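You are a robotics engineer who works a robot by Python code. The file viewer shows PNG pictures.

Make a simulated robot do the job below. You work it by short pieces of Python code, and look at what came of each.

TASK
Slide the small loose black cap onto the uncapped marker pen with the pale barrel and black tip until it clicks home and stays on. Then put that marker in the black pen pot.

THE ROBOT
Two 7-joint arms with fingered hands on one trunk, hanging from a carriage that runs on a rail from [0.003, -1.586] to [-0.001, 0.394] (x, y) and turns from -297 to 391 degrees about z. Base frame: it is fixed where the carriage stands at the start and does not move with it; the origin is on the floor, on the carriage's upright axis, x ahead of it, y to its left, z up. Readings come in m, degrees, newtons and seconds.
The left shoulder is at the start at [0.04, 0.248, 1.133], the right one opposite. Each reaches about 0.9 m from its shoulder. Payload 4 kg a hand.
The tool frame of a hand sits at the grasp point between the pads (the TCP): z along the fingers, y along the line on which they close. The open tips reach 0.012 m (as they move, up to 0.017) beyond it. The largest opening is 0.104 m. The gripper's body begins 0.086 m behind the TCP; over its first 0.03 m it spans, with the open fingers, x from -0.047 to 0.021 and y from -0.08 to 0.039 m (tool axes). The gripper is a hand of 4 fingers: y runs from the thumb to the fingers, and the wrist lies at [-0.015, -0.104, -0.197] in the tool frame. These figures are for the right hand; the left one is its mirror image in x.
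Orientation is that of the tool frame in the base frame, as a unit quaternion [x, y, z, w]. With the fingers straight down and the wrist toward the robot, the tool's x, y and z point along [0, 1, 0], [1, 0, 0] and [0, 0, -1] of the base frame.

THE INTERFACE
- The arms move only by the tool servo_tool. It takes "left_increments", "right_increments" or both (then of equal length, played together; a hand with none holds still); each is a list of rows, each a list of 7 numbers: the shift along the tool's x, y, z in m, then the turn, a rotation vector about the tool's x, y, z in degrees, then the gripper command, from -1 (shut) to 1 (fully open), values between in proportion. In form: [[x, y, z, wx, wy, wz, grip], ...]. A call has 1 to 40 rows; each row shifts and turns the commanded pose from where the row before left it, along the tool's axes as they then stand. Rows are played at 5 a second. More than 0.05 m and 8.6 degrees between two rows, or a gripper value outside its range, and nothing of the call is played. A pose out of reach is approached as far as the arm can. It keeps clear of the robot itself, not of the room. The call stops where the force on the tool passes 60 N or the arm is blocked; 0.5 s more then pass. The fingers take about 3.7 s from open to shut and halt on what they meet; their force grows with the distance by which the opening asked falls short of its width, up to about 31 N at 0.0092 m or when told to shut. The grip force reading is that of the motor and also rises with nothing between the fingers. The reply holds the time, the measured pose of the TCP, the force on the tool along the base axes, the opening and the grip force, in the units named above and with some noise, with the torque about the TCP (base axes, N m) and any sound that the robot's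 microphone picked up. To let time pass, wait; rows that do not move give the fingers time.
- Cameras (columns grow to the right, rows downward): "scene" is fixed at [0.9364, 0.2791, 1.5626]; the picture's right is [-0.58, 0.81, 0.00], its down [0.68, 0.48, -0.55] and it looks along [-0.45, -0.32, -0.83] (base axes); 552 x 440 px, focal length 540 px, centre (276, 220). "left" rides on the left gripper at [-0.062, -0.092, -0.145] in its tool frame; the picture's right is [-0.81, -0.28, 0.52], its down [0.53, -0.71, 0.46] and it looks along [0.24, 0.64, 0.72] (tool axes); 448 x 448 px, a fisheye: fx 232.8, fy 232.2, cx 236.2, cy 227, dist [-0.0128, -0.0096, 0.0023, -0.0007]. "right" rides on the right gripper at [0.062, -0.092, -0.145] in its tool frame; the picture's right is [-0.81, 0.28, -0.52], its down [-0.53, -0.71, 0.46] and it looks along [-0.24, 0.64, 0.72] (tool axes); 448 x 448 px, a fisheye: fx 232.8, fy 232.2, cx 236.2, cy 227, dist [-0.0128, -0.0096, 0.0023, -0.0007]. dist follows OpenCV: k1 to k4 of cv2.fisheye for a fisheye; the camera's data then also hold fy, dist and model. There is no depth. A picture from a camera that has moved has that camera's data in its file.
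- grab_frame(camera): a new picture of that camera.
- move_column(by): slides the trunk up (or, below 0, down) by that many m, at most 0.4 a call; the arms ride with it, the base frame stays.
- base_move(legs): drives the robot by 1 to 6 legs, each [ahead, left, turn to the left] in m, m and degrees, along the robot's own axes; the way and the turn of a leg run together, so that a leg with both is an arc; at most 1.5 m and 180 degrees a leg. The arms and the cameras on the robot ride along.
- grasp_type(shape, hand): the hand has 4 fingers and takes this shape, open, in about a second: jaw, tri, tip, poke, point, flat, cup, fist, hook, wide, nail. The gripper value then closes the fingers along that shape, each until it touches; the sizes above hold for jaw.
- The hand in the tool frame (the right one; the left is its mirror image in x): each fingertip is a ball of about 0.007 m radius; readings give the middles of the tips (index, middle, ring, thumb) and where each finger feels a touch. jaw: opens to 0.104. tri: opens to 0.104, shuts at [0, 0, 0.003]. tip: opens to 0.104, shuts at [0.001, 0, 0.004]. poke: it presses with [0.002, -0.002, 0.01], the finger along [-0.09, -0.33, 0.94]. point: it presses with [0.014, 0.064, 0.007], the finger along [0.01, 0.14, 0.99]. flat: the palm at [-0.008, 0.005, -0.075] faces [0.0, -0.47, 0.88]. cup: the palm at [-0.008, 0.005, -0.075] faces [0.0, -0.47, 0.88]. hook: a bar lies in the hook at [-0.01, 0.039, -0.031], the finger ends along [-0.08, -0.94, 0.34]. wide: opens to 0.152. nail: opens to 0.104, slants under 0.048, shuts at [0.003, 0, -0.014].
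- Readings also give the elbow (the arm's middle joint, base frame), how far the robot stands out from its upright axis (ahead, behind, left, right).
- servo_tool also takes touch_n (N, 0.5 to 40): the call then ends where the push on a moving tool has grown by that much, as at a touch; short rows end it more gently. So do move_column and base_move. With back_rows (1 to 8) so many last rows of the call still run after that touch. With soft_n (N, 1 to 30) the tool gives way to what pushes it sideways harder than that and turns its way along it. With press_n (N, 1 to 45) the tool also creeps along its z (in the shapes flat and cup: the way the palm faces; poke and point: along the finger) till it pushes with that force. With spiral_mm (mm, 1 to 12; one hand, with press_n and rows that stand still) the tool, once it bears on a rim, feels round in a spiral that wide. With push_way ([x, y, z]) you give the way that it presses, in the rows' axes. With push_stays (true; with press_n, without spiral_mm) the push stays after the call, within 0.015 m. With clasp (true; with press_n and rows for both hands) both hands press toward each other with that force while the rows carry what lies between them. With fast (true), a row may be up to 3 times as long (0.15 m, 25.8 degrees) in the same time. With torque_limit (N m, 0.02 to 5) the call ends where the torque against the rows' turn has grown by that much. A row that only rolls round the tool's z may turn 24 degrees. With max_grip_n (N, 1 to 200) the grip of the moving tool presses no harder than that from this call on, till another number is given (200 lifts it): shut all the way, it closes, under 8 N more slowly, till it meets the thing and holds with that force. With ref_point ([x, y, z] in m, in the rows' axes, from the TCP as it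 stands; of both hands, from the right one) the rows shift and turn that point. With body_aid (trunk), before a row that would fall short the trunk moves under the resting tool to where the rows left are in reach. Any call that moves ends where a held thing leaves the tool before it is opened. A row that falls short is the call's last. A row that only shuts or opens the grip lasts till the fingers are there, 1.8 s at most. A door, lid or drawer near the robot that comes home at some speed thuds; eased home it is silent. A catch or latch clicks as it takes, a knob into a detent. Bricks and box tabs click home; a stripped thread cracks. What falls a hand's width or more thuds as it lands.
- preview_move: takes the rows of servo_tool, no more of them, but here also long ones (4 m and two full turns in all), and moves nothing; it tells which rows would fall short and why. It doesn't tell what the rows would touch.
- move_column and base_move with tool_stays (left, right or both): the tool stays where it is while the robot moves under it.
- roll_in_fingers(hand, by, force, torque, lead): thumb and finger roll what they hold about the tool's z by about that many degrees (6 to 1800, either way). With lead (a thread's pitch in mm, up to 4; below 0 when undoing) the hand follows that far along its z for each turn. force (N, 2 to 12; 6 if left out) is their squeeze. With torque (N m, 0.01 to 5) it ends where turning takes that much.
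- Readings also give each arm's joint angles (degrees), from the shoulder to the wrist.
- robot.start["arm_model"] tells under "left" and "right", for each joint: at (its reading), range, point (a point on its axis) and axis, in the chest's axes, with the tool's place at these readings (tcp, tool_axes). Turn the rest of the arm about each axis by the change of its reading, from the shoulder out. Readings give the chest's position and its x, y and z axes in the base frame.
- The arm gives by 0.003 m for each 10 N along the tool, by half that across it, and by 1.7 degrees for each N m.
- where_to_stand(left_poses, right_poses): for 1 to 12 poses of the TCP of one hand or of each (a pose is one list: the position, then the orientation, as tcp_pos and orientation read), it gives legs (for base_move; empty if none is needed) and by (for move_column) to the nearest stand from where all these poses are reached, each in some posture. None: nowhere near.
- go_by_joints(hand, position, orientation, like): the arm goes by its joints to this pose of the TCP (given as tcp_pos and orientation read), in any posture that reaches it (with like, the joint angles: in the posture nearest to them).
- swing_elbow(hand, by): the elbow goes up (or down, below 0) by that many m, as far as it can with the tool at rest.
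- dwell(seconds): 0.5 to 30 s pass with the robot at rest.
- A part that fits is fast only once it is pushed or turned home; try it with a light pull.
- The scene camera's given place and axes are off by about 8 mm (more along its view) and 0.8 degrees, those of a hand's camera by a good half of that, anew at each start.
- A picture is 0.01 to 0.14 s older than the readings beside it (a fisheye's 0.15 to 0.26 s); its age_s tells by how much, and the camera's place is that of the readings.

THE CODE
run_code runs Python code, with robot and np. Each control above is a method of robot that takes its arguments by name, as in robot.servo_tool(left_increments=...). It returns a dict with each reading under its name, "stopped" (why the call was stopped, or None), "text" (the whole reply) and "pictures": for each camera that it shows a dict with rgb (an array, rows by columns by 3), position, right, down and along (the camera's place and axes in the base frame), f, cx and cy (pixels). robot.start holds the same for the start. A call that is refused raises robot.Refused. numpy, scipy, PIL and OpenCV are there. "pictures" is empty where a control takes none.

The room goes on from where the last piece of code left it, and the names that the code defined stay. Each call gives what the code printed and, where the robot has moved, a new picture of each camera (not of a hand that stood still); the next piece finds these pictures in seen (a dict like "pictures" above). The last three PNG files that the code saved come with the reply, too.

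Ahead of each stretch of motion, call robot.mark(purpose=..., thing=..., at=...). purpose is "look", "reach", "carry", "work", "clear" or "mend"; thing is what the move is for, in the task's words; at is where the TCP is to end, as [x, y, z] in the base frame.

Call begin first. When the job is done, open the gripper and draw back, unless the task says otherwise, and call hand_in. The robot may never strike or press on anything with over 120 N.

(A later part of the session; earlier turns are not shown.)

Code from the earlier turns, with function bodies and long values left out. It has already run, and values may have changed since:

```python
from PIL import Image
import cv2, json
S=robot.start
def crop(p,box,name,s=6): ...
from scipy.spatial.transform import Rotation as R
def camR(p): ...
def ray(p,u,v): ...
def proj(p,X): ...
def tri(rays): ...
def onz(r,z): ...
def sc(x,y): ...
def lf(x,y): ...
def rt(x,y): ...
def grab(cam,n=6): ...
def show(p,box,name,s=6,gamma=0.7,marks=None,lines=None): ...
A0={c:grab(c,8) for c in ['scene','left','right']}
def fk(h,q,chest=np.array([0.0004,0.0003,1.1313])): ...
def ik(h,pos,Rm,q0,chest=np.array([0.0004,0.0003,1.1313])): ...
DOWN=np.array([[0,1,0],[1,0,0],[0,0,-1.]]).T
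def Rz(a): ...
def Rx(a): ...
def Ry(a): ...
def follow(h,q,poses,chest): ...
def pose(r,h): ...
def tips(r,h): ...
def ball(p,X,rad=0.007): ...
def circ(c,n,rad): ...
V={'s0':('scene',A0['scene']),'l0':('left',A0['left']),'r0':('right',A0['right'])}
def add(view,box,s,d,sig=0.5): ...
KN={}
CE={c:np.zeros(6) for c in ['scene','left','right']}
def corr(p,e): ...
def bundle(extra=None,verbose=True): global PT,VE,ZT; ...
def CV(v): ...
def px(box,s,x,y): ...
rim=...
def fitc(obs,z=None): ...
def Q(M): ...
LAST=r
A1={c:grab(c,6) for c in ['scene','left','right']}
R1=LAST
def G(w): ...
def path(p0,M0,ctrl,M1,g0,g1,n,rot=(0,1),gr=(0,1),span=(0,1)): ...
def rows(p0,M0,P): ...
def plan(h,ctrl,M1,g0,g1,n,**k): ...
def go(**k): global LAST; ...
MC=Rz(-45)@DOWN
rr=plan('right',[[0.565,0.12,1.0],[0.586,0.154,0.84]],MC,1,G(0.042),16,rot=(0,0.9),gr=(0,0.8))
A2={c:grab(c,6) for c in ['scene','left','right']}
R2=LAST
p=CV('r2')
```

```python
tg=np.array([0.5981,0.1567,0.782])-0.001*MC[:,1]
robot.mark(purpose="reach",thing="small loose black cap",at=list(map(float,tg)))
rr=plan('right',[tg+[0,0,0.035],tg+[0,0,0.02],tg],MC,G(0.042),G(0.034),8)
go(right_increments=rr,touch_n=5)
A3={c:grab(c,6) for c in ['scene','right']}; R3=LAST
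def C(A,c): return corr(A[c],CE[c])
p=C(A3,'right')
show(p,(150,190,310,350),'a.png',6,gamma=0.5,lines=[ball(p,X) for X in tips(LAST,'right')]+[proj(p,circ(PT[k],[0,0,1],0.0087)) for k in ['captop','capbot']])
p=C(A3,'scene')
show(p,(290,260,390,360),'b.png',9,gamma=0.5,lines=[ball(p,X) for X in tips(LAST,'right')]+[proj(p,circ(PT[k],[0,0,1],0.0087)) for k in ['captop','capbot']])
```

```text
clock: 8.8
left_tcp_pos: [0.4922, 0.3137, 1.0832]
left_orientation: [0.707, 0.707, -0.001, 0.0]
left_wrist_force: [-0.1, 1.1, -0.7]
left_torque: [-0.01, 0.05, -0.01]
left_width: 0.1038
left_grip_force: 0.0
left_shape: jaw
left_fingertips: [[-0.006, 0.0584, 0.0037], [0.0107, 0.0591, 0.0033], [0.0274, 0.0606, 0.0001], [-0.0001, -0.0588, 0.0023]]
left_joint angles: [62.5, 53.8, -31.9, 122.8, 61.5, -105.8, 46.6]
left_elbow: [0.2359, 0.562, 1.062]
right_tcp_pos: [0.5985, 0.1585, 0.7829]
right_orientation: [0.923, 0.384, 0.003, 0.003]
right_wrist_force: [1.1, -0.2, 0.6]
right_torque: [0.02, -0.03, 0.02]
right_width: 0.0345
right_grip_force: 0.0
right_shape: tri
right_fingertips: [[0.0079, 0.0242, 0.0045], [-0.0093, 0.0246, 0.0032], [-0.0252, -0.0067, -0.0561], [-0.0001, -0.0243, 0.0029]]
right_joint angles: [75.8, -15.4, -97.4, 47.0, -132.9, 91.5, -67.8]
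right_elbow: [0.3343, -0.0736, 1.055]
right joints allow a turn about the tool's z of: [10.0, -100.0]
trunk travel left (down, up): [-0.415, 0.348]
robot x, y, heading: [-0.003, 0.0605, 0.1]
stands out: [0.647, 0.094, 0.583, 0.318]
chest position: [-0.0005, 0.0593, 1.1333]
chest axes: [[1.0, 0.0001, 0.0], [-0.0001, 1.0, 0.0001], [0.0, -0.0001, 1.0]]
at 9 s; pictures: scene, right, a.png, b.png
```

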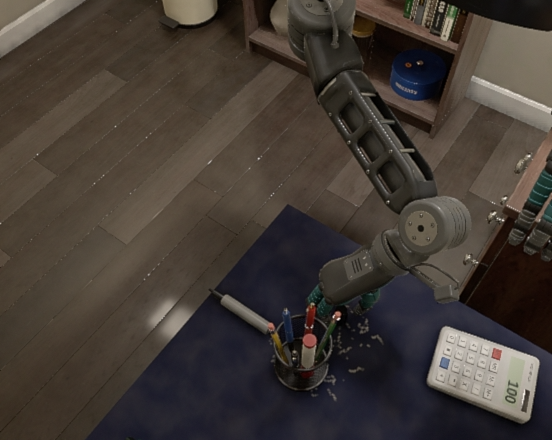

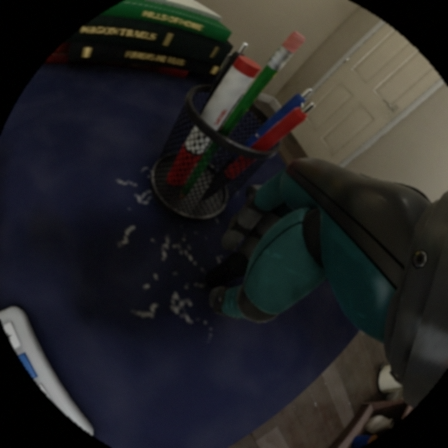

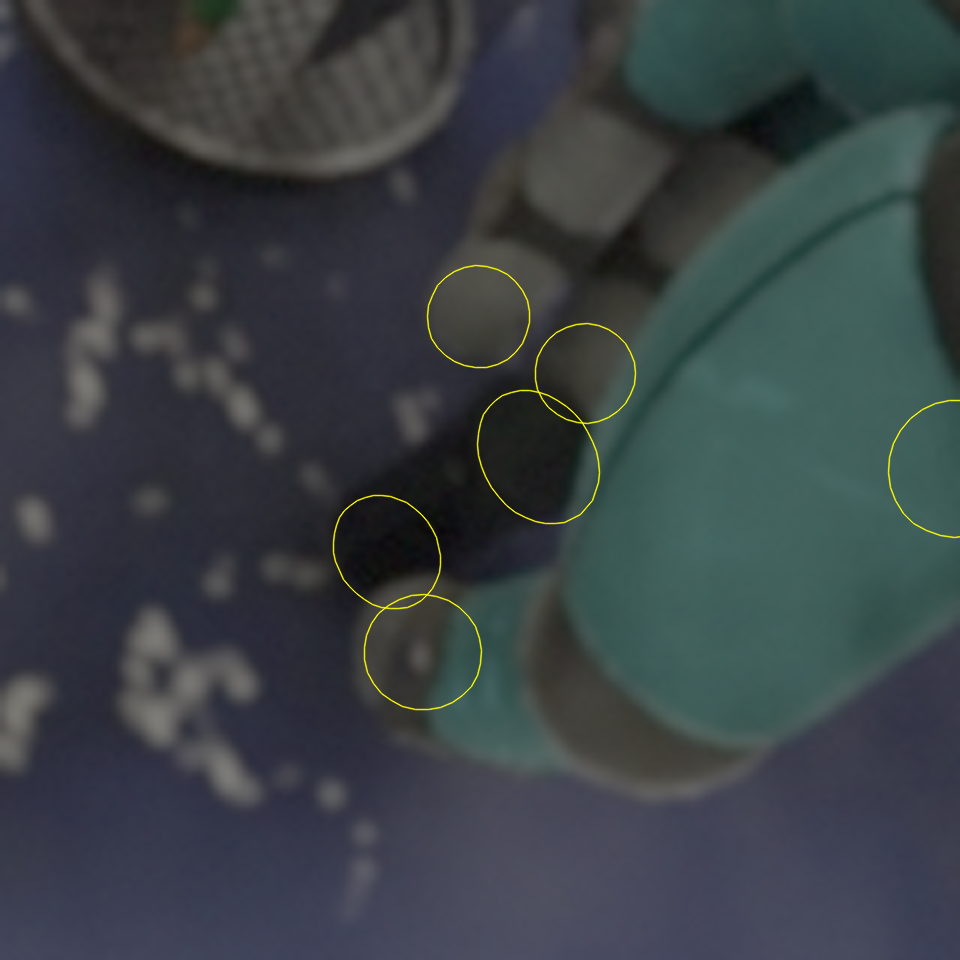

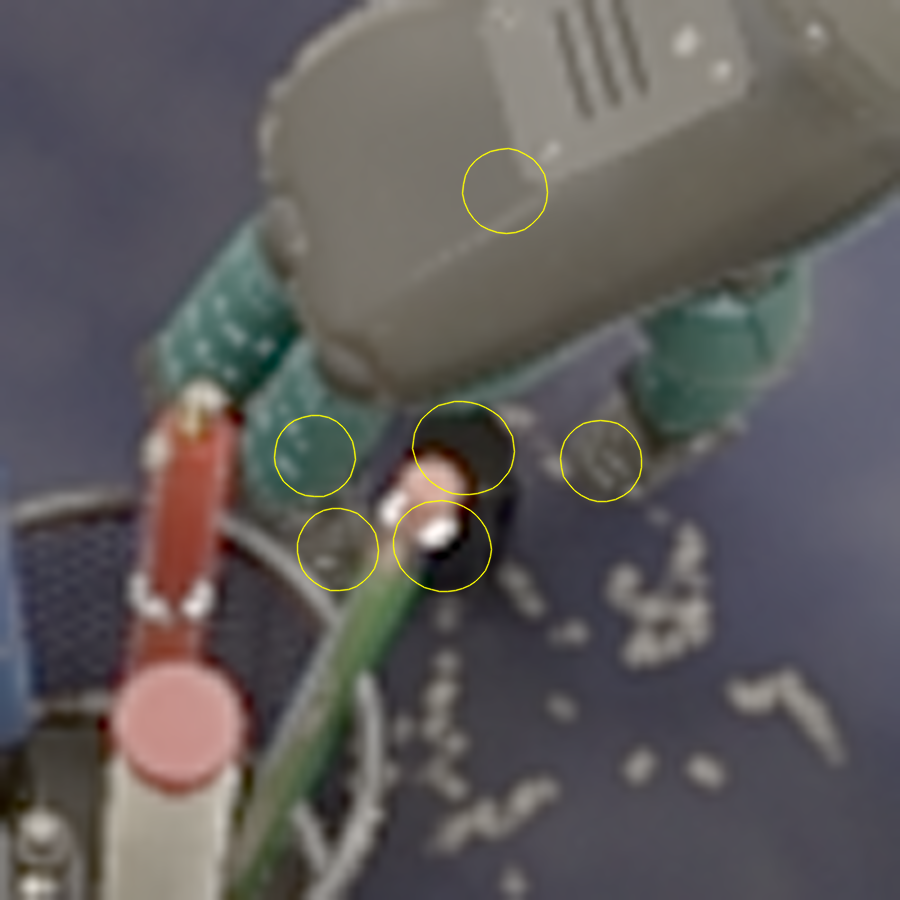

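```python
go(right_increments=[[-0.0008,0,0.001,0,0,0,G(0.026)],[0,0,0,0,0,0,-1],[0,0,0,0,0,0,-1],[0,0,0,0,0,0,-1]])
A4={c:grab(c,6) for c in ['scene','right']}; R4=LAST
p=C(A4,'right')
show(p,(150,190,310,350),'a.png',6,gamma=0.5,lines=[ball(p,X) for X in tips(LAST,'right')]+[proj(p,circ(PT[k],[0,0,1],0.0087)) for k in ['captop','capbot']])
```

```text
clock: 11.1
left_tcp_pos: [0.4922, 0.3137, 1.0832]
left_orientation: [0.707, 0.707, -0.001, 0.0]
left_wrist_force: [0.1, 0.1, 0.2]
left_mean force: [0.33, 0.19, -0.07]
left_torque: [0.03, 0.04, 0.01]
left_width: 0.1038
left_grip_force: 0.1
left_shape: jaw
left_fingertips: [[-0.006, 0.0584, 0.0037], [0.0107, 0.0591, 0.0033], [0.0274, 0.0606, 0.0001], [-0.0001, -0.0588, 0.0023]]
left_joint angles: [62.5, 53.8, -31.9, 122.8, 61.5, -105.8, 46.7]
left_elbow: [0.2359, 0.562, 1.062]
right_tcp_pos: [0.5973, 0.1572, 0.7826]
right_orientation: [0.923, 0.384, 0.003, 0.003]
right_wrist_force: [0.1, 0.3, -0.4]
right_mean force: [-0.03, 0.01, -0.11]
right_torque: [0.0, 0.01, 0.0]
right_width: 0.0101
right_grip_force: 23.9
right_shape: tri
right_fingertips: [[0.0088, 0.0121, 0.0039], [-0.0124, 0.0119, 0.0037], [-0.0249, -0.0061, -0.0647], [0.0007, -0.01, 0.0015]]
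right_touch: [[0.0059, 0.0094, 0.0035], [-0.0074, 0.0099, 0.0039], -, [0.001, -0.0052, 0.0018]]
right_joint angles: [75.8, -15.1, -97.4, 47.4, -132.9, 91.6, -67.6]
right_elbow: [0.3355, -0.0753, 1.0528]
right joints allow a turn about the tool's z of: [10.0, -100.0]
trunk travel left (down, up): [-0.415, 0.348]
robot x, y, heading: [-0.003, 0.0605, 0.1]
stands out: [0.64, 0.094, 0.583, 0.317]
chest position: [-0.0005, 0.0592, 1.1333]
chest axes: [[1.0, 0.0001, 0.0], [-0.0001, 1.0, 0.0], [0.0, 0.0, 1.0]]
at 11 s; pictures: scene, right, a.png
```

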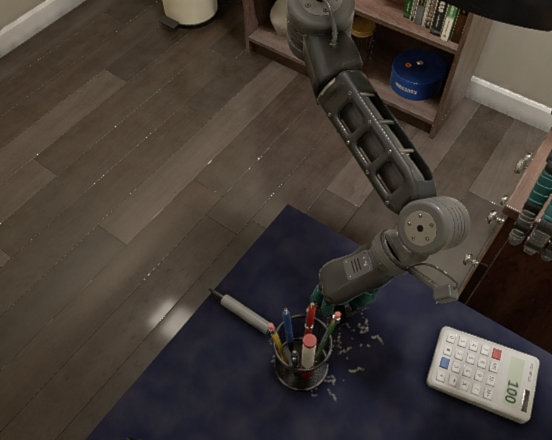

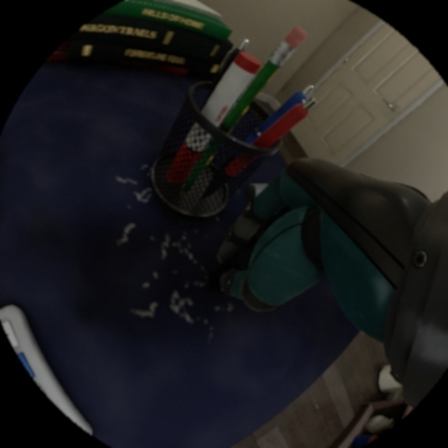

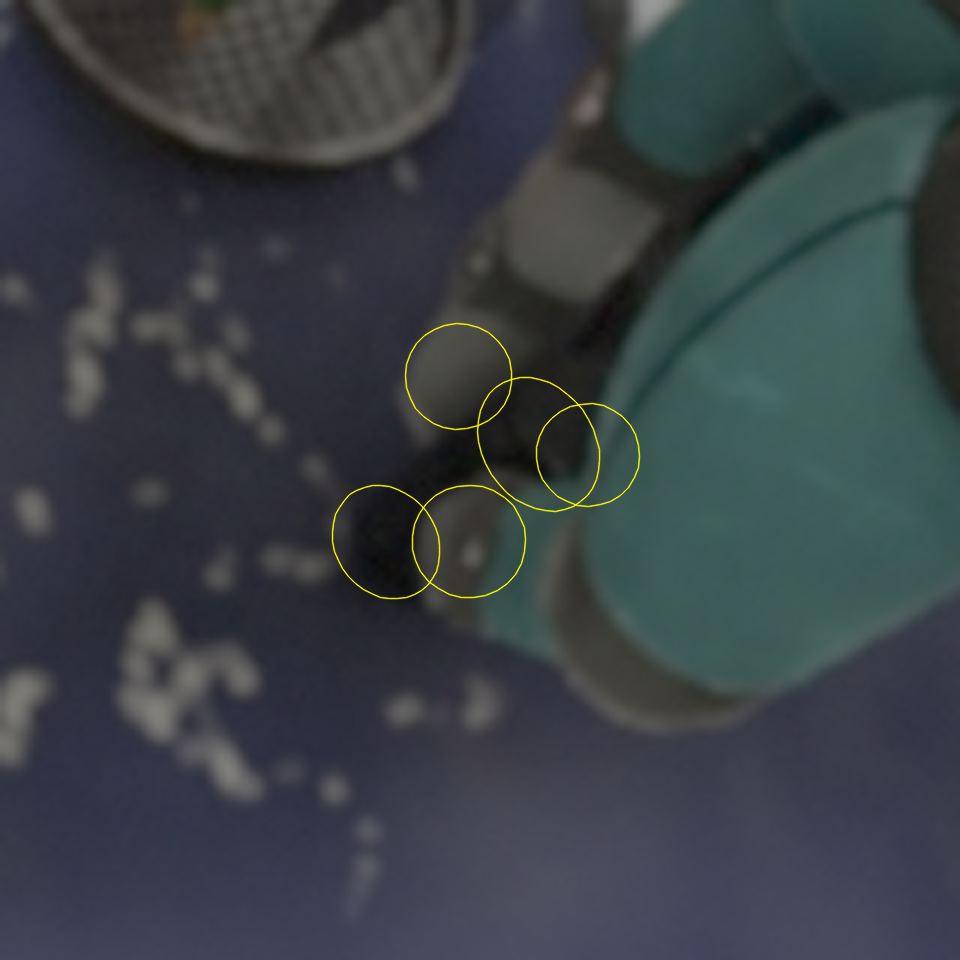

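```python
TILT=35
MRA=Rx(90-TILT)@DOWN; MLA=Rx(-TILT)@DOWN
pr,Mr=pose(LAST,'right');pl,Ml=pose(LAST,'left')
n=30
PR=path(pr,Mr,[pr+[0,0,0.06],[0.55,0.14,0.90],[0.55,-0.02,0.94],[0.55,-0.14,0.98]],MRA,-1,-1,n,rot=(0.25,1),span=(0,0.72))
PL=path(pl,Ml,[[0.57,0.08,1.07],[0.679,0.016,0.98],[0.679,0.016,0.815]],DOWN,1,G(0.042),n,span=(0.42,1),gr=(0,0.9))
PENS=[PT[k] for k in ['redtop','yellowtop','greentop','bluetop','redpen','blackpen']]
POT=np.array([0.694,0.148,0.75])
def boxdist(h,p,M,X):
    q=(X-p)@M
    if h=='left': q=q*[-1,1,1]
    lo=np.array([-0.047,-0.068,-0.129]);hi=np.array([0.024,0.06,0.015])
    return np.linalg.norm(np.maximum(0,np.maximum(lo-q,q-hi)))
for i in range(n):
    wr=PR[i][0]+PR[i][1]@[-0.015,-0.104,-0.197]; wl=PL[i][0]+PL[i][1]@[0.015,-0.104,-0.197]
    cl=PL[i][0]+PL[i][1]@[-0.062,-0.092,-0.145];cr=PR[i][0]+PR[i][1]@[0.062,-0.092,-0.145]
    print(i,PR[i][0],PL[i][0],'pens R %.3f L %.3f'%(min(boxdist('right',*PR[i][:2],X) for X in PENS),min(boxdist('left',*PL[i][:2],X) for X in PENS)),'wr-Lhand %.3f camR-Lhand %.3f camL-Rhand %.3f'%(boxdist('left',*PL[i][:2],wr),boxdist('left',*PL[i][:2],cr),boxdist('right',*PR[i][:2],cl)))
rr=rows(pr,Mr,PR);rl=rows(pl,Ml,PL)
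print(max(np.linalg.norm(np.array(rr+rl)[:,:3],axis=1)),max(np.linalg.norm(np.array(rr+rl)[:,3:6],axis=1)))
print(robot.preview_move(right_increments=rr,left_increments=rl)['text'])
```

```text
0 [0.5972 0.1572 0.7875] [0.4922 0.3137 1.0832] pens R 0.006 L 0.213 wr-Lhand 0.109 camR-Lhand 0.140 camL-Rhand 0.342
1 [0.5967 0.1569 0.7941] [0.4922 0.3137 1.0832] pens R 0.007 L 0.213 wr-Lhand 0.104 camR-Lhand 0.133 camL-Rhand 0.336
2 [0.5956 0.1562 0.8023] [0.4922 0.3137 1.0832] pens R 0.008 L 0.213 wr-Lhand 0.099 camR-Lhand 0.125 camL-Rhand 0.328
3 [0.5937 0.1548 0.8119] [0.4922 0.3137 1.0832] pens R 0.010 L 0.213 wr-Lhand 0.094 camR-Lhand 0.116 camL-Rhand 0.320
4 [0.5909 0.1521 0.8225] [0.4922 0.3137 1.0832] pens R 0.014 L 0.213 wr-Lhand 0.089 camR-Lhand 0.106 camL-Rhand 0.310
5 [0.5873 0.1476 0.834 ] [0.4922 0.3137 1.0832] pens R 0.020 L 0.213 wr-Lhand 0.087 camR-Lhand 0.096 camL-Rhand 0.299
6 [0.583  0.1409 0.8461] [0.4922 0.3137 1.0832] pens R 0.028 L 0.213 wr-Lhand 0.097 camR-Lhand 0.087 camL-Rhand 0.291
7 [0.5782 0.1314 0.8586] [0.4922 0.3137 1.0832] pens R 0.037 L 0.213 wr-Lhand 0.122 camR-Lhand 0.087 camL-Rhand 0.282
8 [0.5733 0.1188 0.8711] [0.4922 0.3137 1.0832] pens R 0.047 L 0.213 wr-Lhand 0.154 camR-Lhand 0.100 camL-Rhand 0.273
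9 [0.5684 0.1029 0.8836] [0.4922 0.3137 1.0832] pens R 0.057 L 0.213 wr-Lhand 0.191 camR-Lhand 0.125 camL-Rhand 0.269
10 [0.5639 0.0838 0.8957] [0.4922 0.3137 1.0832] pens R 0.067 L 0.213 wr-Lhand 0.231 camR-Lhand 0.158 camL-Rhand 0.273
11 [0.56   0.0619 0.9074] [0.4922 0.3137 1.0832] pens R 0.080 L 0.213 wr-Lhand 0.273 camR-Lhand 0.196 camL-Rhand 0.285
12 [0.5568 0.0377 0.9185] [0.4943 0.3074 1.0828] pens R 0.097 L 0.209 wr-Lhand 0.311 camR-Lhand 0.230 camL-Rhand 0.299
13 [0.5542 0.012  0.929 ] [0.5017 0.2864 1.0812] pens R 0.118 L 0.194 wr-Lhand 0.335 camR-Lhand 0.251 camL-Rhand 0.305
14 [ 0.5525 -0.0143  0.9387] [0.5119 0.2596 1.0784] pens R 0.141 L 0.176 wr-Lhand 0.352 camR-Lhand 0.266 camL-Rhand 0.306
15 [ 0.5513 -0.0402  0.9476] [0.5246 0.2291 1.0738] pens R 0.164 L 0.158 wr-Lhand 0.364 camR-Lhand 0.276 camL-Rhand 0.301
16 [ 0.5506 -0.0647  0.9557] [0.5395 0.197  1.0671] pens R 0.186 L 0.143 wr-Lhand 0.372 camR-Lhand 0.282 camL-Rhand 0.291
17 [ 0.5502 -0.087   0.9629] [0.5561 0.1651 1.0577] pens R 0.207 L 0.127 wr-Lhand 0.376 camR-Lhand 0.285 camL-Rhand 0.275
18 [ 0.5501 -0.1064  0.9691] [0.5738 0.1348 1.0455] pens R 0.225 L 0.110 wr-Lhand 0.377 camR-Lhand 0.287 camL-Rhand 0.257
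19 [ 0.55   -0.1224  0.9742] [0.5919 0.1074 1.0303] pens R 0.241 L 0.094 wr-Lhand 0.377 camR-Lhand 0.288 camL-Rhand 0.236
20 [ 0.55   -0.1346  0.9782] [0.6096 0.0836 1.012 ] pens R 0.253 L 0.087 wr-Lhand 0.374 camR-Lhand 0.287 camL-Rhand 0.212
21 [ 0.55 -0.14  0.98] [0.6262 0.0638 0.9911] pens R 0.258 L 0.065 wr-Lhand 0.367 camR-Lhand 0.282 camL-Rhand 0.186
22 [ 0.55 -0.14  0.98] [0.641  0.048  0.9678] pens R 0.258 L 0.044 wr-Lhand 0.357 camR-Lhand 0.273 camL-Rhand 0.158
23 [ 0.55 -0.14  0.98] [0.6535 0.036  0.9429] pens R 0.258 L 0.037 wr-Lhand 0.351 camR-Lhand 0.271 camL-Rhand 0.131
24 [ 0.55 -0.14  0.98] [0.6633 0.0275 0.9172] pens R 0.258 L 0.039 wr-Lhand 0.349 camR-Lhand 0.274 camL-Rhand 0.107
25 [ 0.55 -0.14  0.98] [0.6705 0.0219 0.8917] pens R 0.258 L 0.044 wr-Lhand 0.351 camR-Lhand 0.280 camL-Rhand 0.087
26 [ 0.55 -0.14  0.98] [0.6751 0.0185 0.8675] pens R 0.258 L 0.047 wr-Lhand 0.355 camR-Lhand 0.289 camL-Rhand 0.074
27 [ 0.55 -0.14  0.98] [0.6777 0.0168 0.8458] pens R 0.258 L 0.049 wr-Lhand 0.360 camR-Lhand 0.298 camL-Rhand 0.069
28 [ 0.55 -0.14  0.98] [0.6788 0.0161 0.8279] pens R 0.258 L 0.050 wr-Lhand 0.366 camR-Lhand 0.307 camL-Rhand 0.070
29 [ 0.55 -0.14  0.98] [0.679 0.016 0.815] pens R 0.258 L 0.050 wr-Lhand 0.370 camR-Lhand 0.314 camL-Rhand 0.075
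0.037190833589193735 5.705027706356714
every row is in reach
left fingertips at the last pose, as now bent (base frame): [[0.738, 0.011, 0.812], [0.739, 0.028, 0.811], [0.74, 0.045, 0.815], [0.621, 0.017, 0.812]]
right fingertips at the last pose, as now bent (base frame): [[0.563, -0.133, 0.983], [0.563, -0.146, 0.966], [0.545, -0.208, 0.994], [0.541, -0.139, 0.978]]
at 11 s; pictures: scene
```

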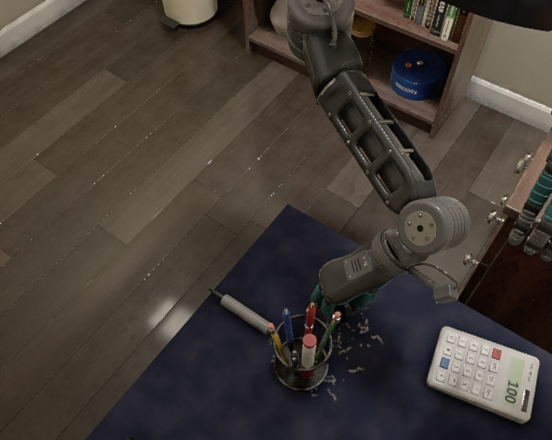

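```python
robot.mark(purpose="reach",thing="uncapped marker pen (left hand; the right hand carries the cap aside)",at=[0.679,0.016,0.815])
go(right_increments=rr,left_increments=rl)
A5={c:grab(c,6) for c in ['scene','left','right']}; R5=LAST
p=C(A5,'right')
show(p,(170,210,290,330),'a.png',7,gamma=0.5,lines=[ball(p,X) for X in tips(LAST,'right')])
p=C(A5,'scene')
show(p,(80,100,300,350),'b.png',4,gamma=0.6,lines=[ball(p,X) for X in tips(LAST,'left')])
p=C(A5,'left')
show(p,(0,0,448,448),'c.png',2,gamma=0.55,marks=proj(p,np.array([PT[k] for k in PT if k not in KN])))
```

```text
clock: 13.4
left_tcp_pos: [0.4921, 0.3142, 1.0832]
left_orientation: [0.707, 0.707, -0.001, 0.0]
left_wrist_force: [-0.1, 0.3, -0.3]
left_torque: [-0.05, 0.04, 0.05]
left_width: 0.1038
left_grip_force: 0.1
left_shape: jaw
left_fingertips: [[-0.006, 0.0584, 0.0037], [0.0107, 0.0591, 0.0033], [0.0274, 0.0606, 0.0001], [-0.0001, -0.0588, 0.0023]]
left_joint angles: [62.4, 53.8, -31.9, 122.8, 61.5, -105.8, 46.7]
left_elbow: [0.2342, 0.558, 1.0595]
right_tcp_pos: [0.5783, 0.1281, 0.8597]
right_orientation: [0.904, 0.423, 0.049, -0.046]
right_wrist_force: [-0.3, 0.8, -0.6]
right_torque: [-0.02, 0.03, 0.04]
right_width: 0.0
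right_grip_force: 12.1
right_shape: tri
right_fingertips: [[0.0093, 0.0066, 0.0046], [-0.0093, 0.005, 0.0036], [-0.0247, -0.0084, -0.0548], [0.0006, -0.0053, 0.004]]
right_joint angles: [82.4, 2.7, -92.7, 78.0, -130.9, 95.1, -62.2]
right_elbow: [0.3618, -0.174, 1.0898]
left joints allow a turn about the tool's z of: [200.0, -140.0]
right joints allow a turn about the tool's z of: [60.0, -90.0]
trunk travel left (down, up): [-0.416, 0.347]
robot x, y, heading: [-0.003, 0.0606, 0.1]
stands out: [0.616, 0.094, 0.583, 0.311]
chest position: [-0.0005, 0.0596, 1.1333]
chest axes: [[1.0, 0.0002, 0.0], [-0.0002, 1.0, 0.0003], [0.0, -0.0003, 1.0]]
heard: thud, thud
stopped in row 9 (right hand): the held thing left the tool; the commanded pose is now the measured one
at 14 s; pictures: scene, right, a.png, b.png, c.png
```

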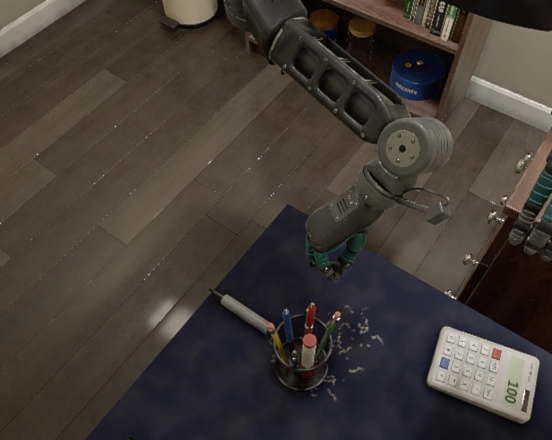

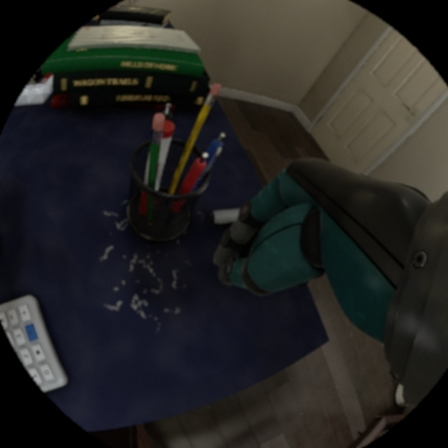

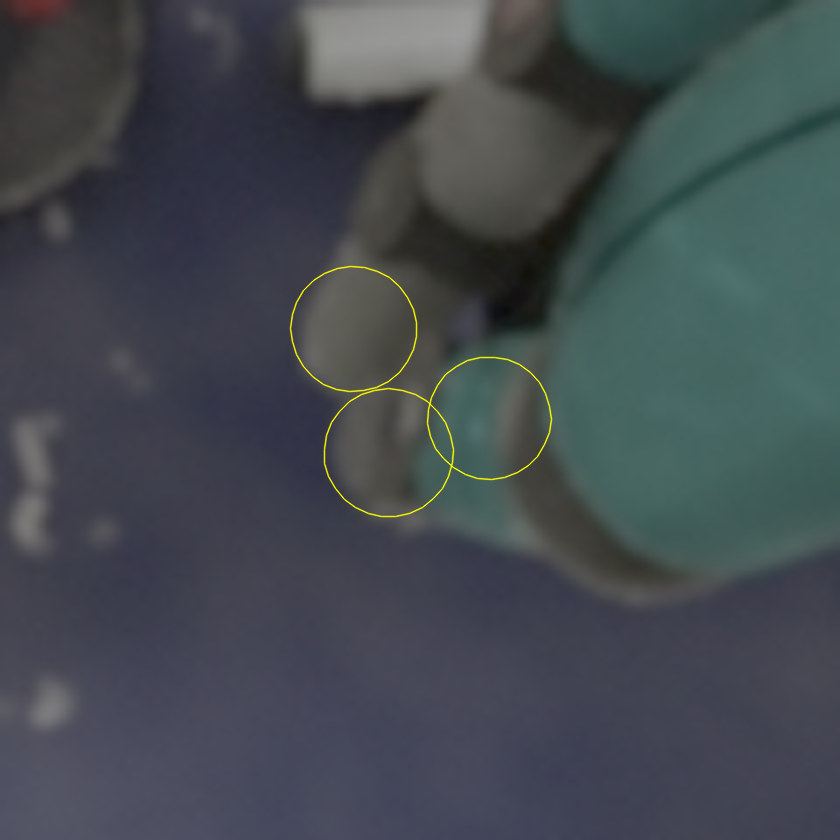

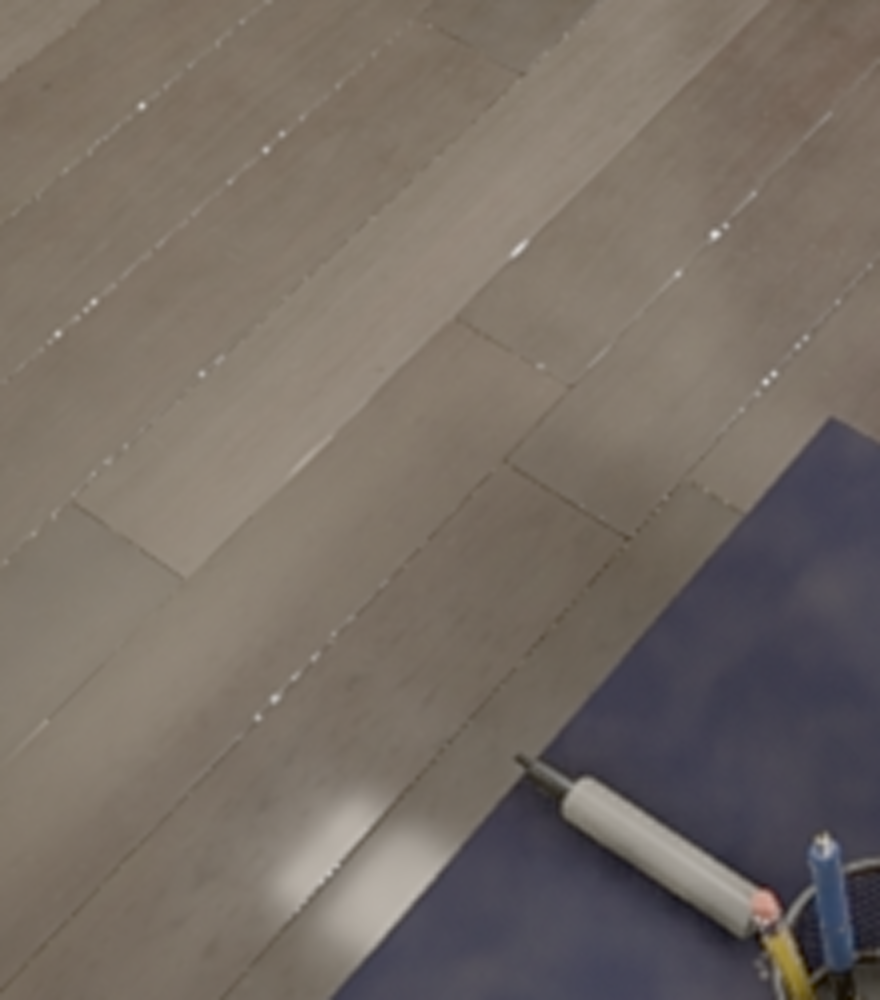

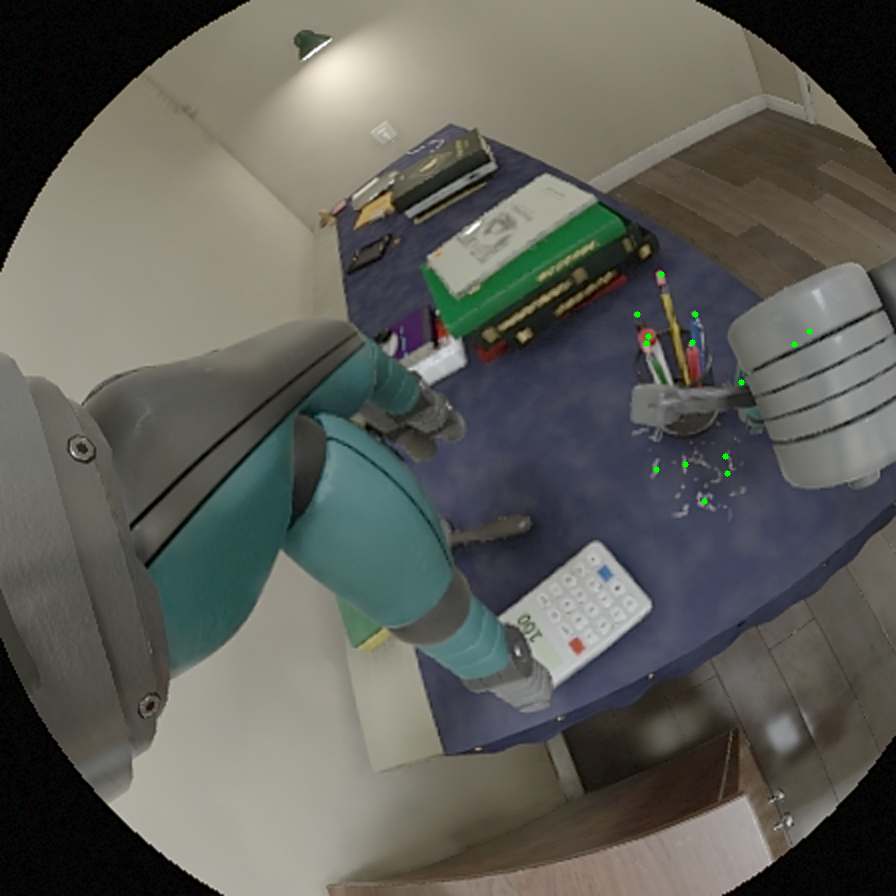

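```python
A5={c:grab(c,10) for c in ['scene','left','right']}
def diff(a,b):
    a=np.array(a['rgb'],float);b=np.array(b['rgb'],float)
    d=np.log((cv2.GaussianBlur(a,(0,0),0.7)+6)/(cv2.GaussianBlur(b,(0,0),0.7)+6));d-=np.median(d,axis=(0,1))
    return np.clip(128+d*300,0,255).astype(np.uint8)
Image.fromarray(cv2.resize(diff(A5['scene'],A1['scene']),None,fx=2,fy=2)).save('a.png')
Image.fromarray(cv2.resize(diff(A5['left'],A1['left']),None,fx=2,fy=2)).save('b.png')
show(A5['right'],(0,0,448,448),'c.png',2.5,gamma=0.5)
```

```text
at 14 s; pictures: a.png, b.png, c.png
```

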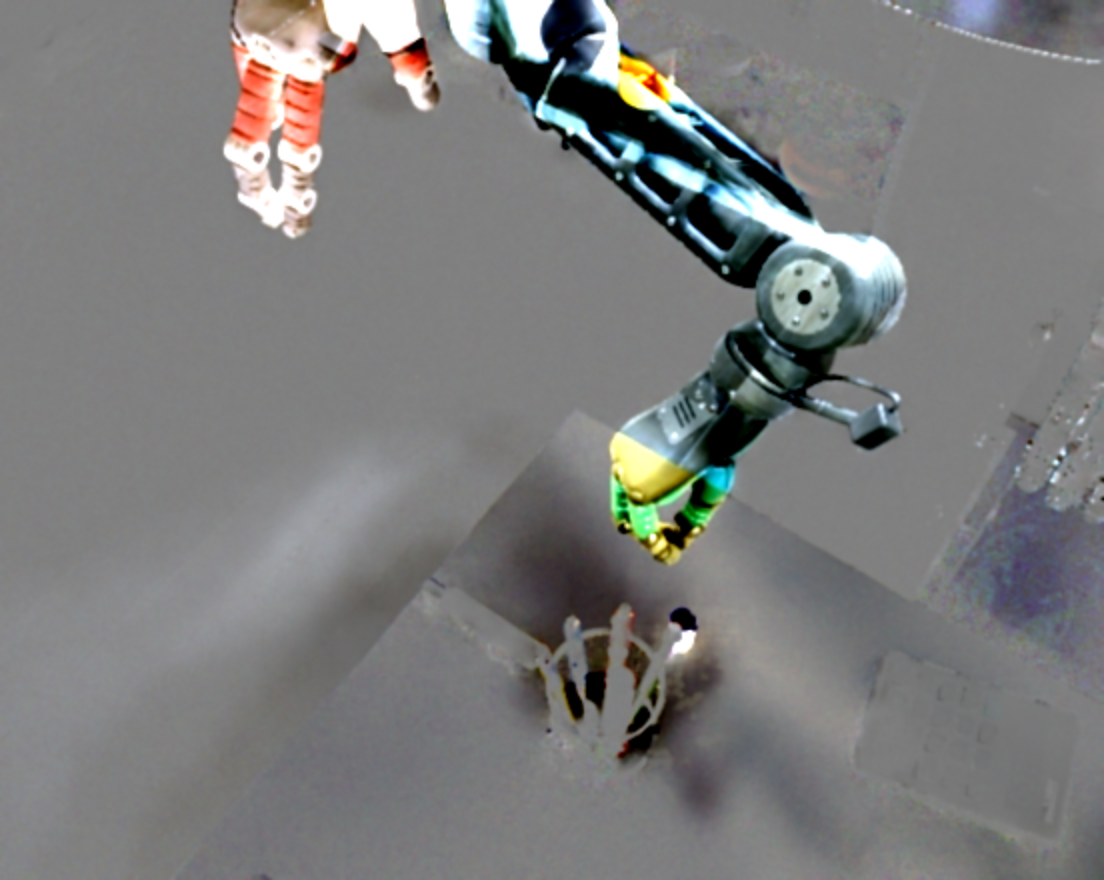

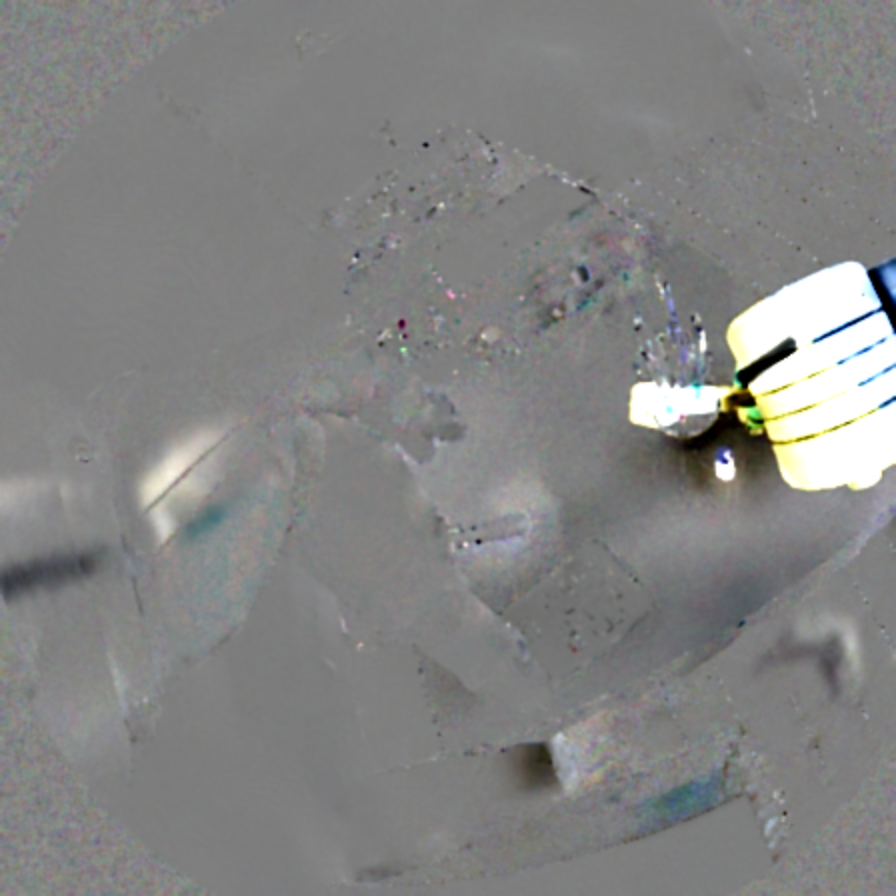

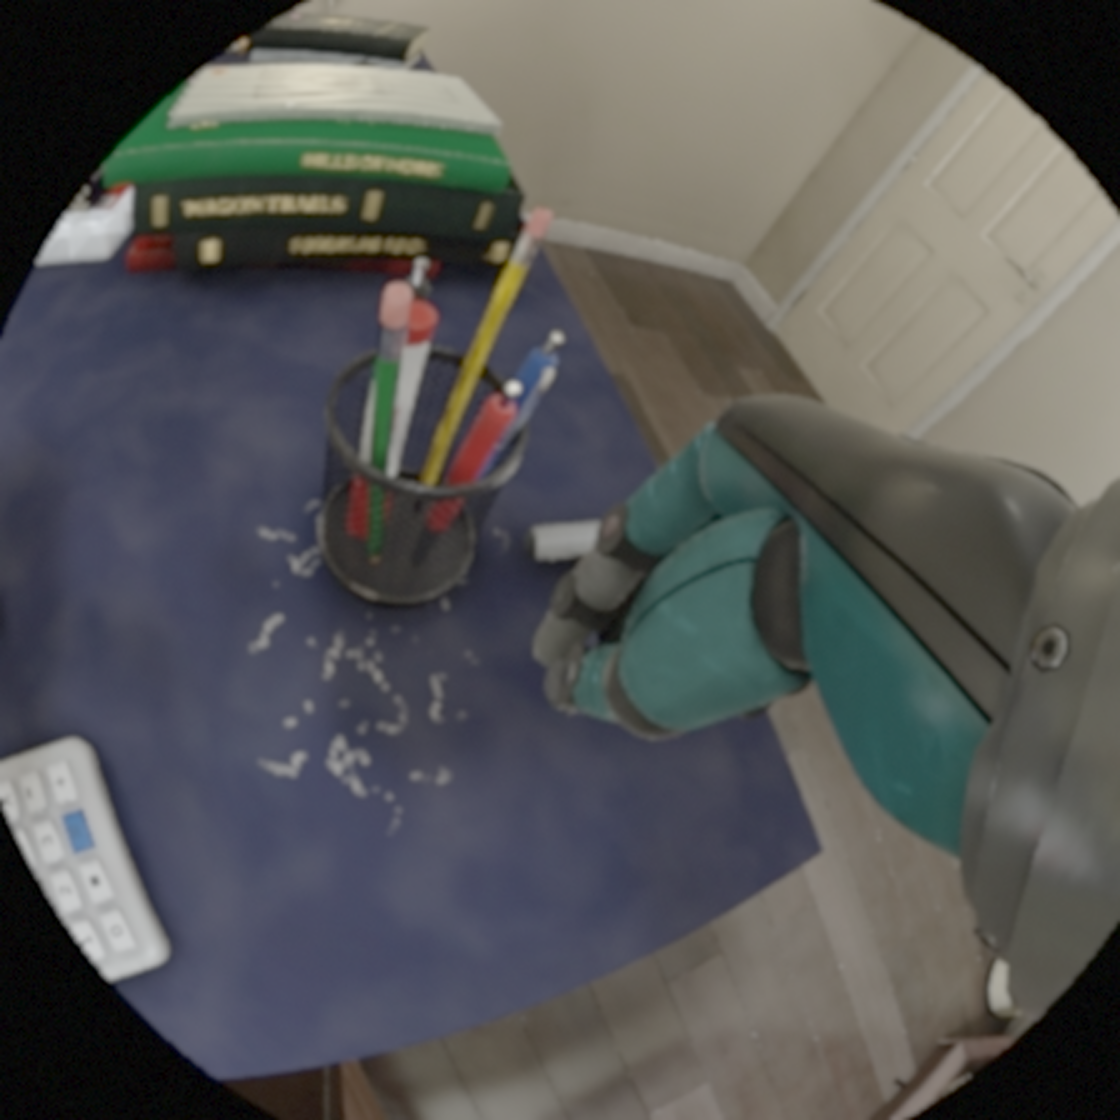

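```python
show(A5['scene'],(260,200,400,400),'a.png',5.5,gamma=0.5)
show(A5['right'],(80,290,448,448),'b.png',3.5,gamma=0.5)
show(A5['left'],(200,230,448,448),'c.png',4.5,gamma=0.5)
for uv in [(0,439),(0,0),(0,220),(276,0),(551,0),(450,290),(88,439),(288,205),(340,220),(400,150)]: print(uv,onz(ray(C(A5,'scene'),*uv),0))
```

```text
(0, 439) [ 1.1243 -0.5297  0.    ]
(0, 0) [-0.1633 -2.1555  0.    ]
(0, 220) [ 0.657  -1.1197  0.    ]
(276, 0) [-0.9263 -1.072   0.    ]
(551, 0) [-1.6773 -0.0055  0.    ]
(450, 290) [-0.0072  0.2746  0.    ]
(88, 439) [ 0.983  -0.3328  0.    ]
(288, 205) [ 0.0209 -0.3375  0.    ]
(340, 220) [-0.0317 -0.1537  0.    ]
(400, 150) [-0.4352 -0.138   0.    ]
at 14 s; pictures: a.png, b.png, c.png
```

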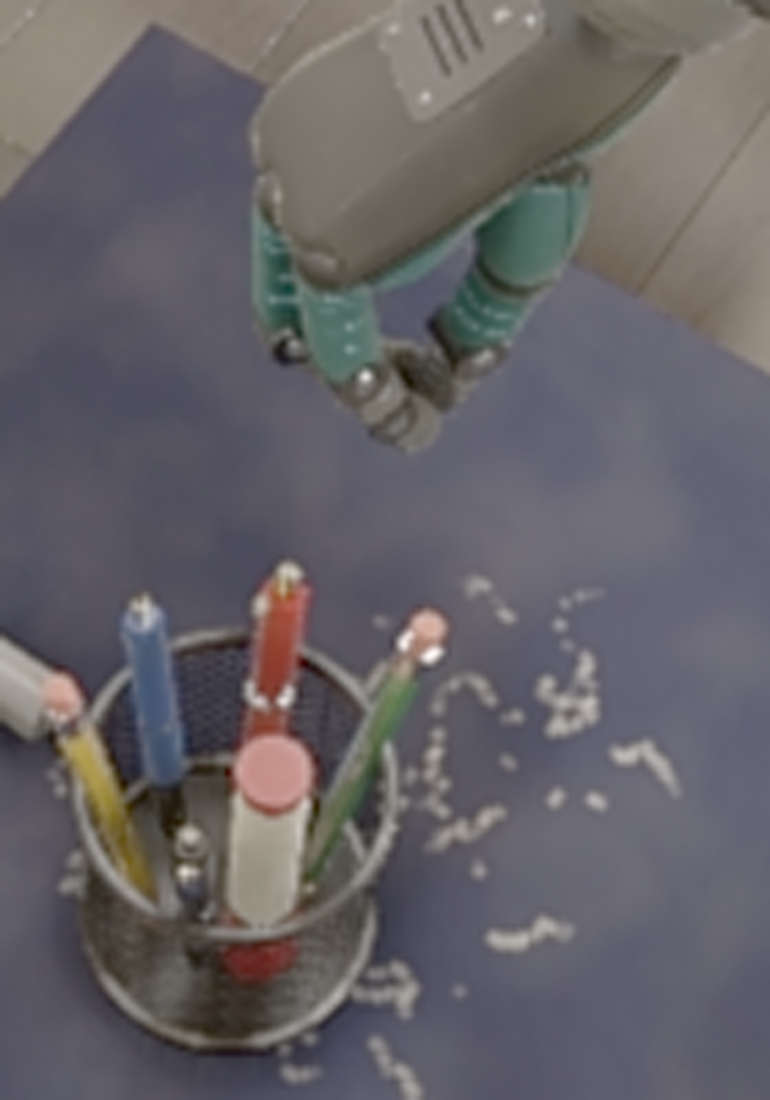

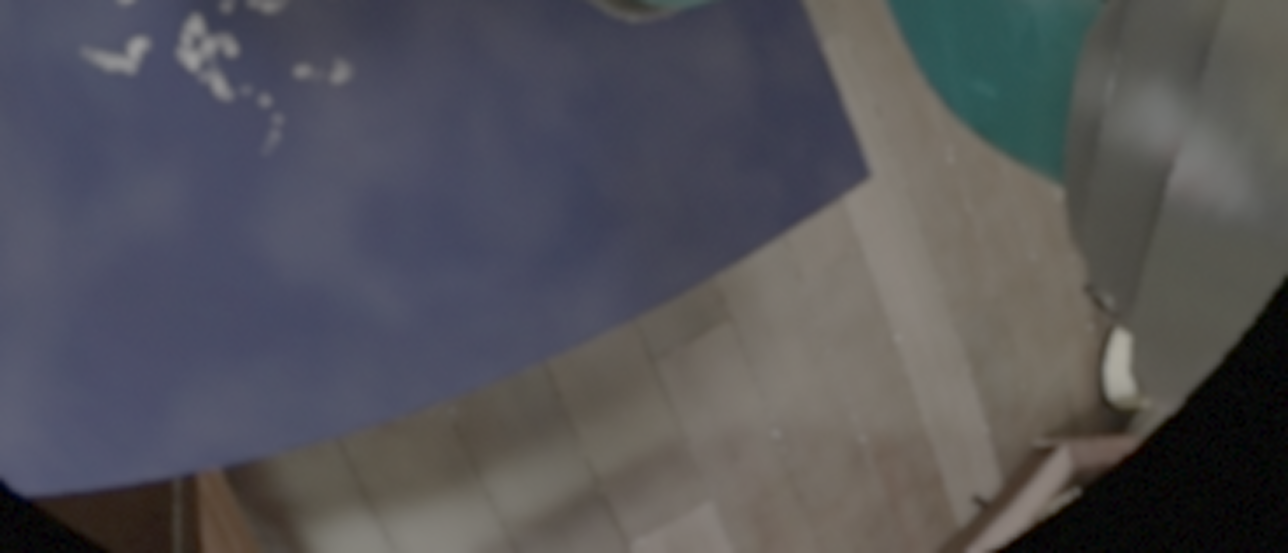

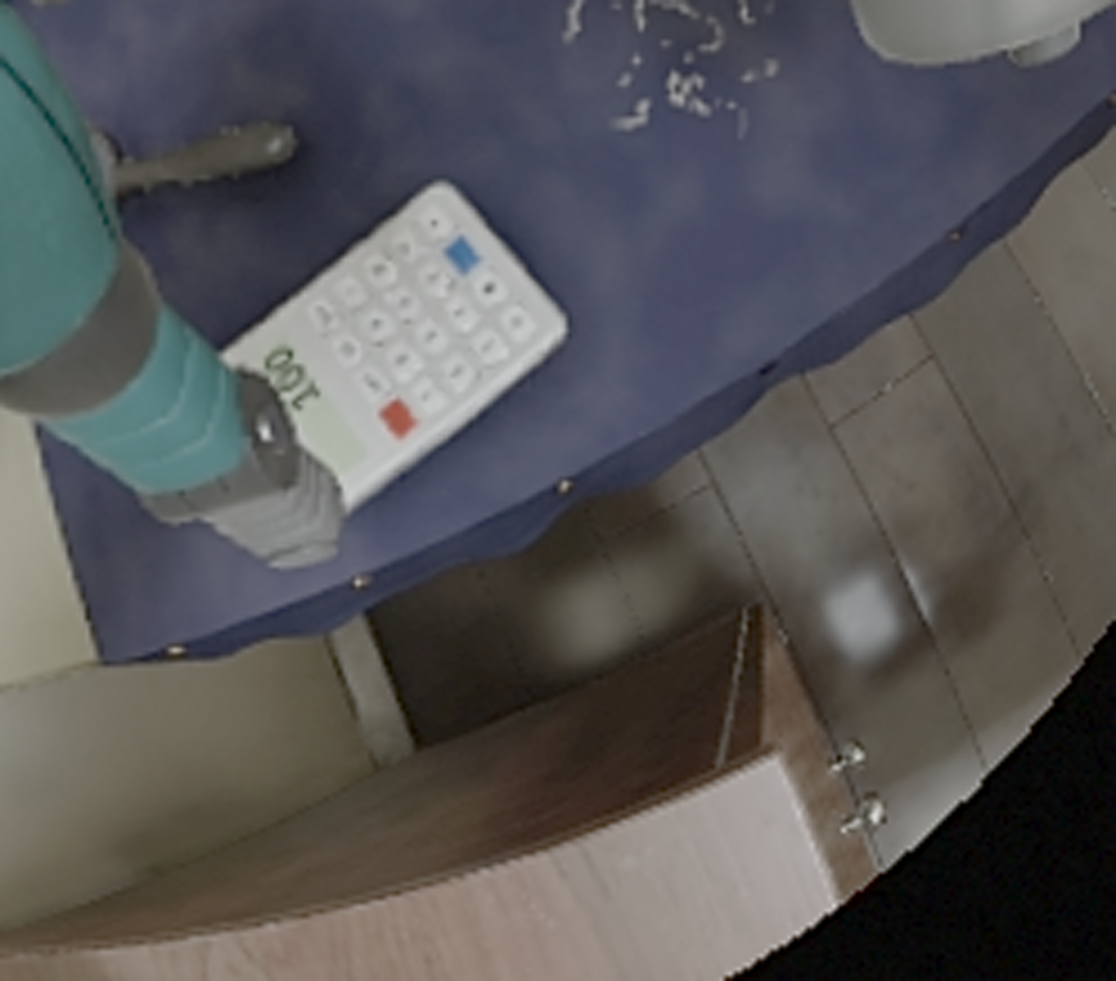

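```python
tg=[0.45,-0.21,0.90]
robot.mark(purpose="mend",thing="small loose black cap (look for it after it fell)",at=tg)
rr=plan('right',[[0.53,0.02,0.92],tg],DOWN,-1,G(0.042),13)
go(right_increments=rr)
A6={c:grab(c,10) for c in ['scene','left','right']}; R6=LAST
Image.fromarray(cv2.resize(diff(A6['scene'],A1['scene']),None,fx=2,fy=2)).save('a.png')
Image.fromarray(cv2.resize(diff(A6['left'],A1['left']),None,fx=2,fy=2)).save('b.png')
show(A6['right'],(0,0,448,448),'c.png',2.5,gamma=0.5)
```

```text
clock: 17.4
left_tcp_pos: [0.4923, 0.3138, 1.0832]
left_orientation: [0.707, 0.707, -0.001, 0.0]
left_wrist_force: [0.2, 0.2, -0.7]
left_torque: [0.02, -0.03, 0.01]
left_width: 0.1038
left_grip_force: 0.1
left_shape: jaw
left_fingertips: [[-0.006, 0.0584, 0.0037], [0.0107, 0.0591, 0.0033], [0.0274, 0.0606, 0.0001], [-0.0001, -0.0588, 0.0023]]
left_joint angles: [62.4, 53.8, -31.9, 122.8, 61.5, -105.8, 46.7]
left_elbow: [0.2342, 0.558, 1.0595]
right_tcp_pos: [0.4498, -0.2098, 0.9002]
right_orientation: [0.706, 0.708, 0.002, 0.0]
right_wrist_force: [0.4, -0.2, 0.2]
right_torque: [-0.01, 0.01, 0.0]
right_width: 0.0424
right_grip_force: 0.0
right_shape: tri
right_fingertips: [[0.0085, 0.0277, 0.004], [-0.009, 0.0277, 0.0029], [-0.0244, -0.0068, -0.0552], [-0.0001, -0.0277, 0.0015]]
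right_joint angles: [88.8, 79.4, -95.8, 136.3, -128.6, 66.7, -114.7]
right_elbow: [0.1271, -0.5008, 1.1301]
right joints allow a turn about the tool's z of: [310.0, -30.0]
trunk travel left (down, up): [-0.416, 0.347]
robot x, y, heading: [-0.003, 0.0606, 0.1]
stands out: [0.569, 0.094, 0.583, 0.631]
chest position: [-0.0004, 0.0593, 1.1333]
chest axes: [[1.0, 0.0001, 0.0001], [-0.0001, 1.0, 0.0001], [-0.0001, -0.0001, 1.0]]
at 17 s; pictures: scene, right, a.png, b.png, c.png
```

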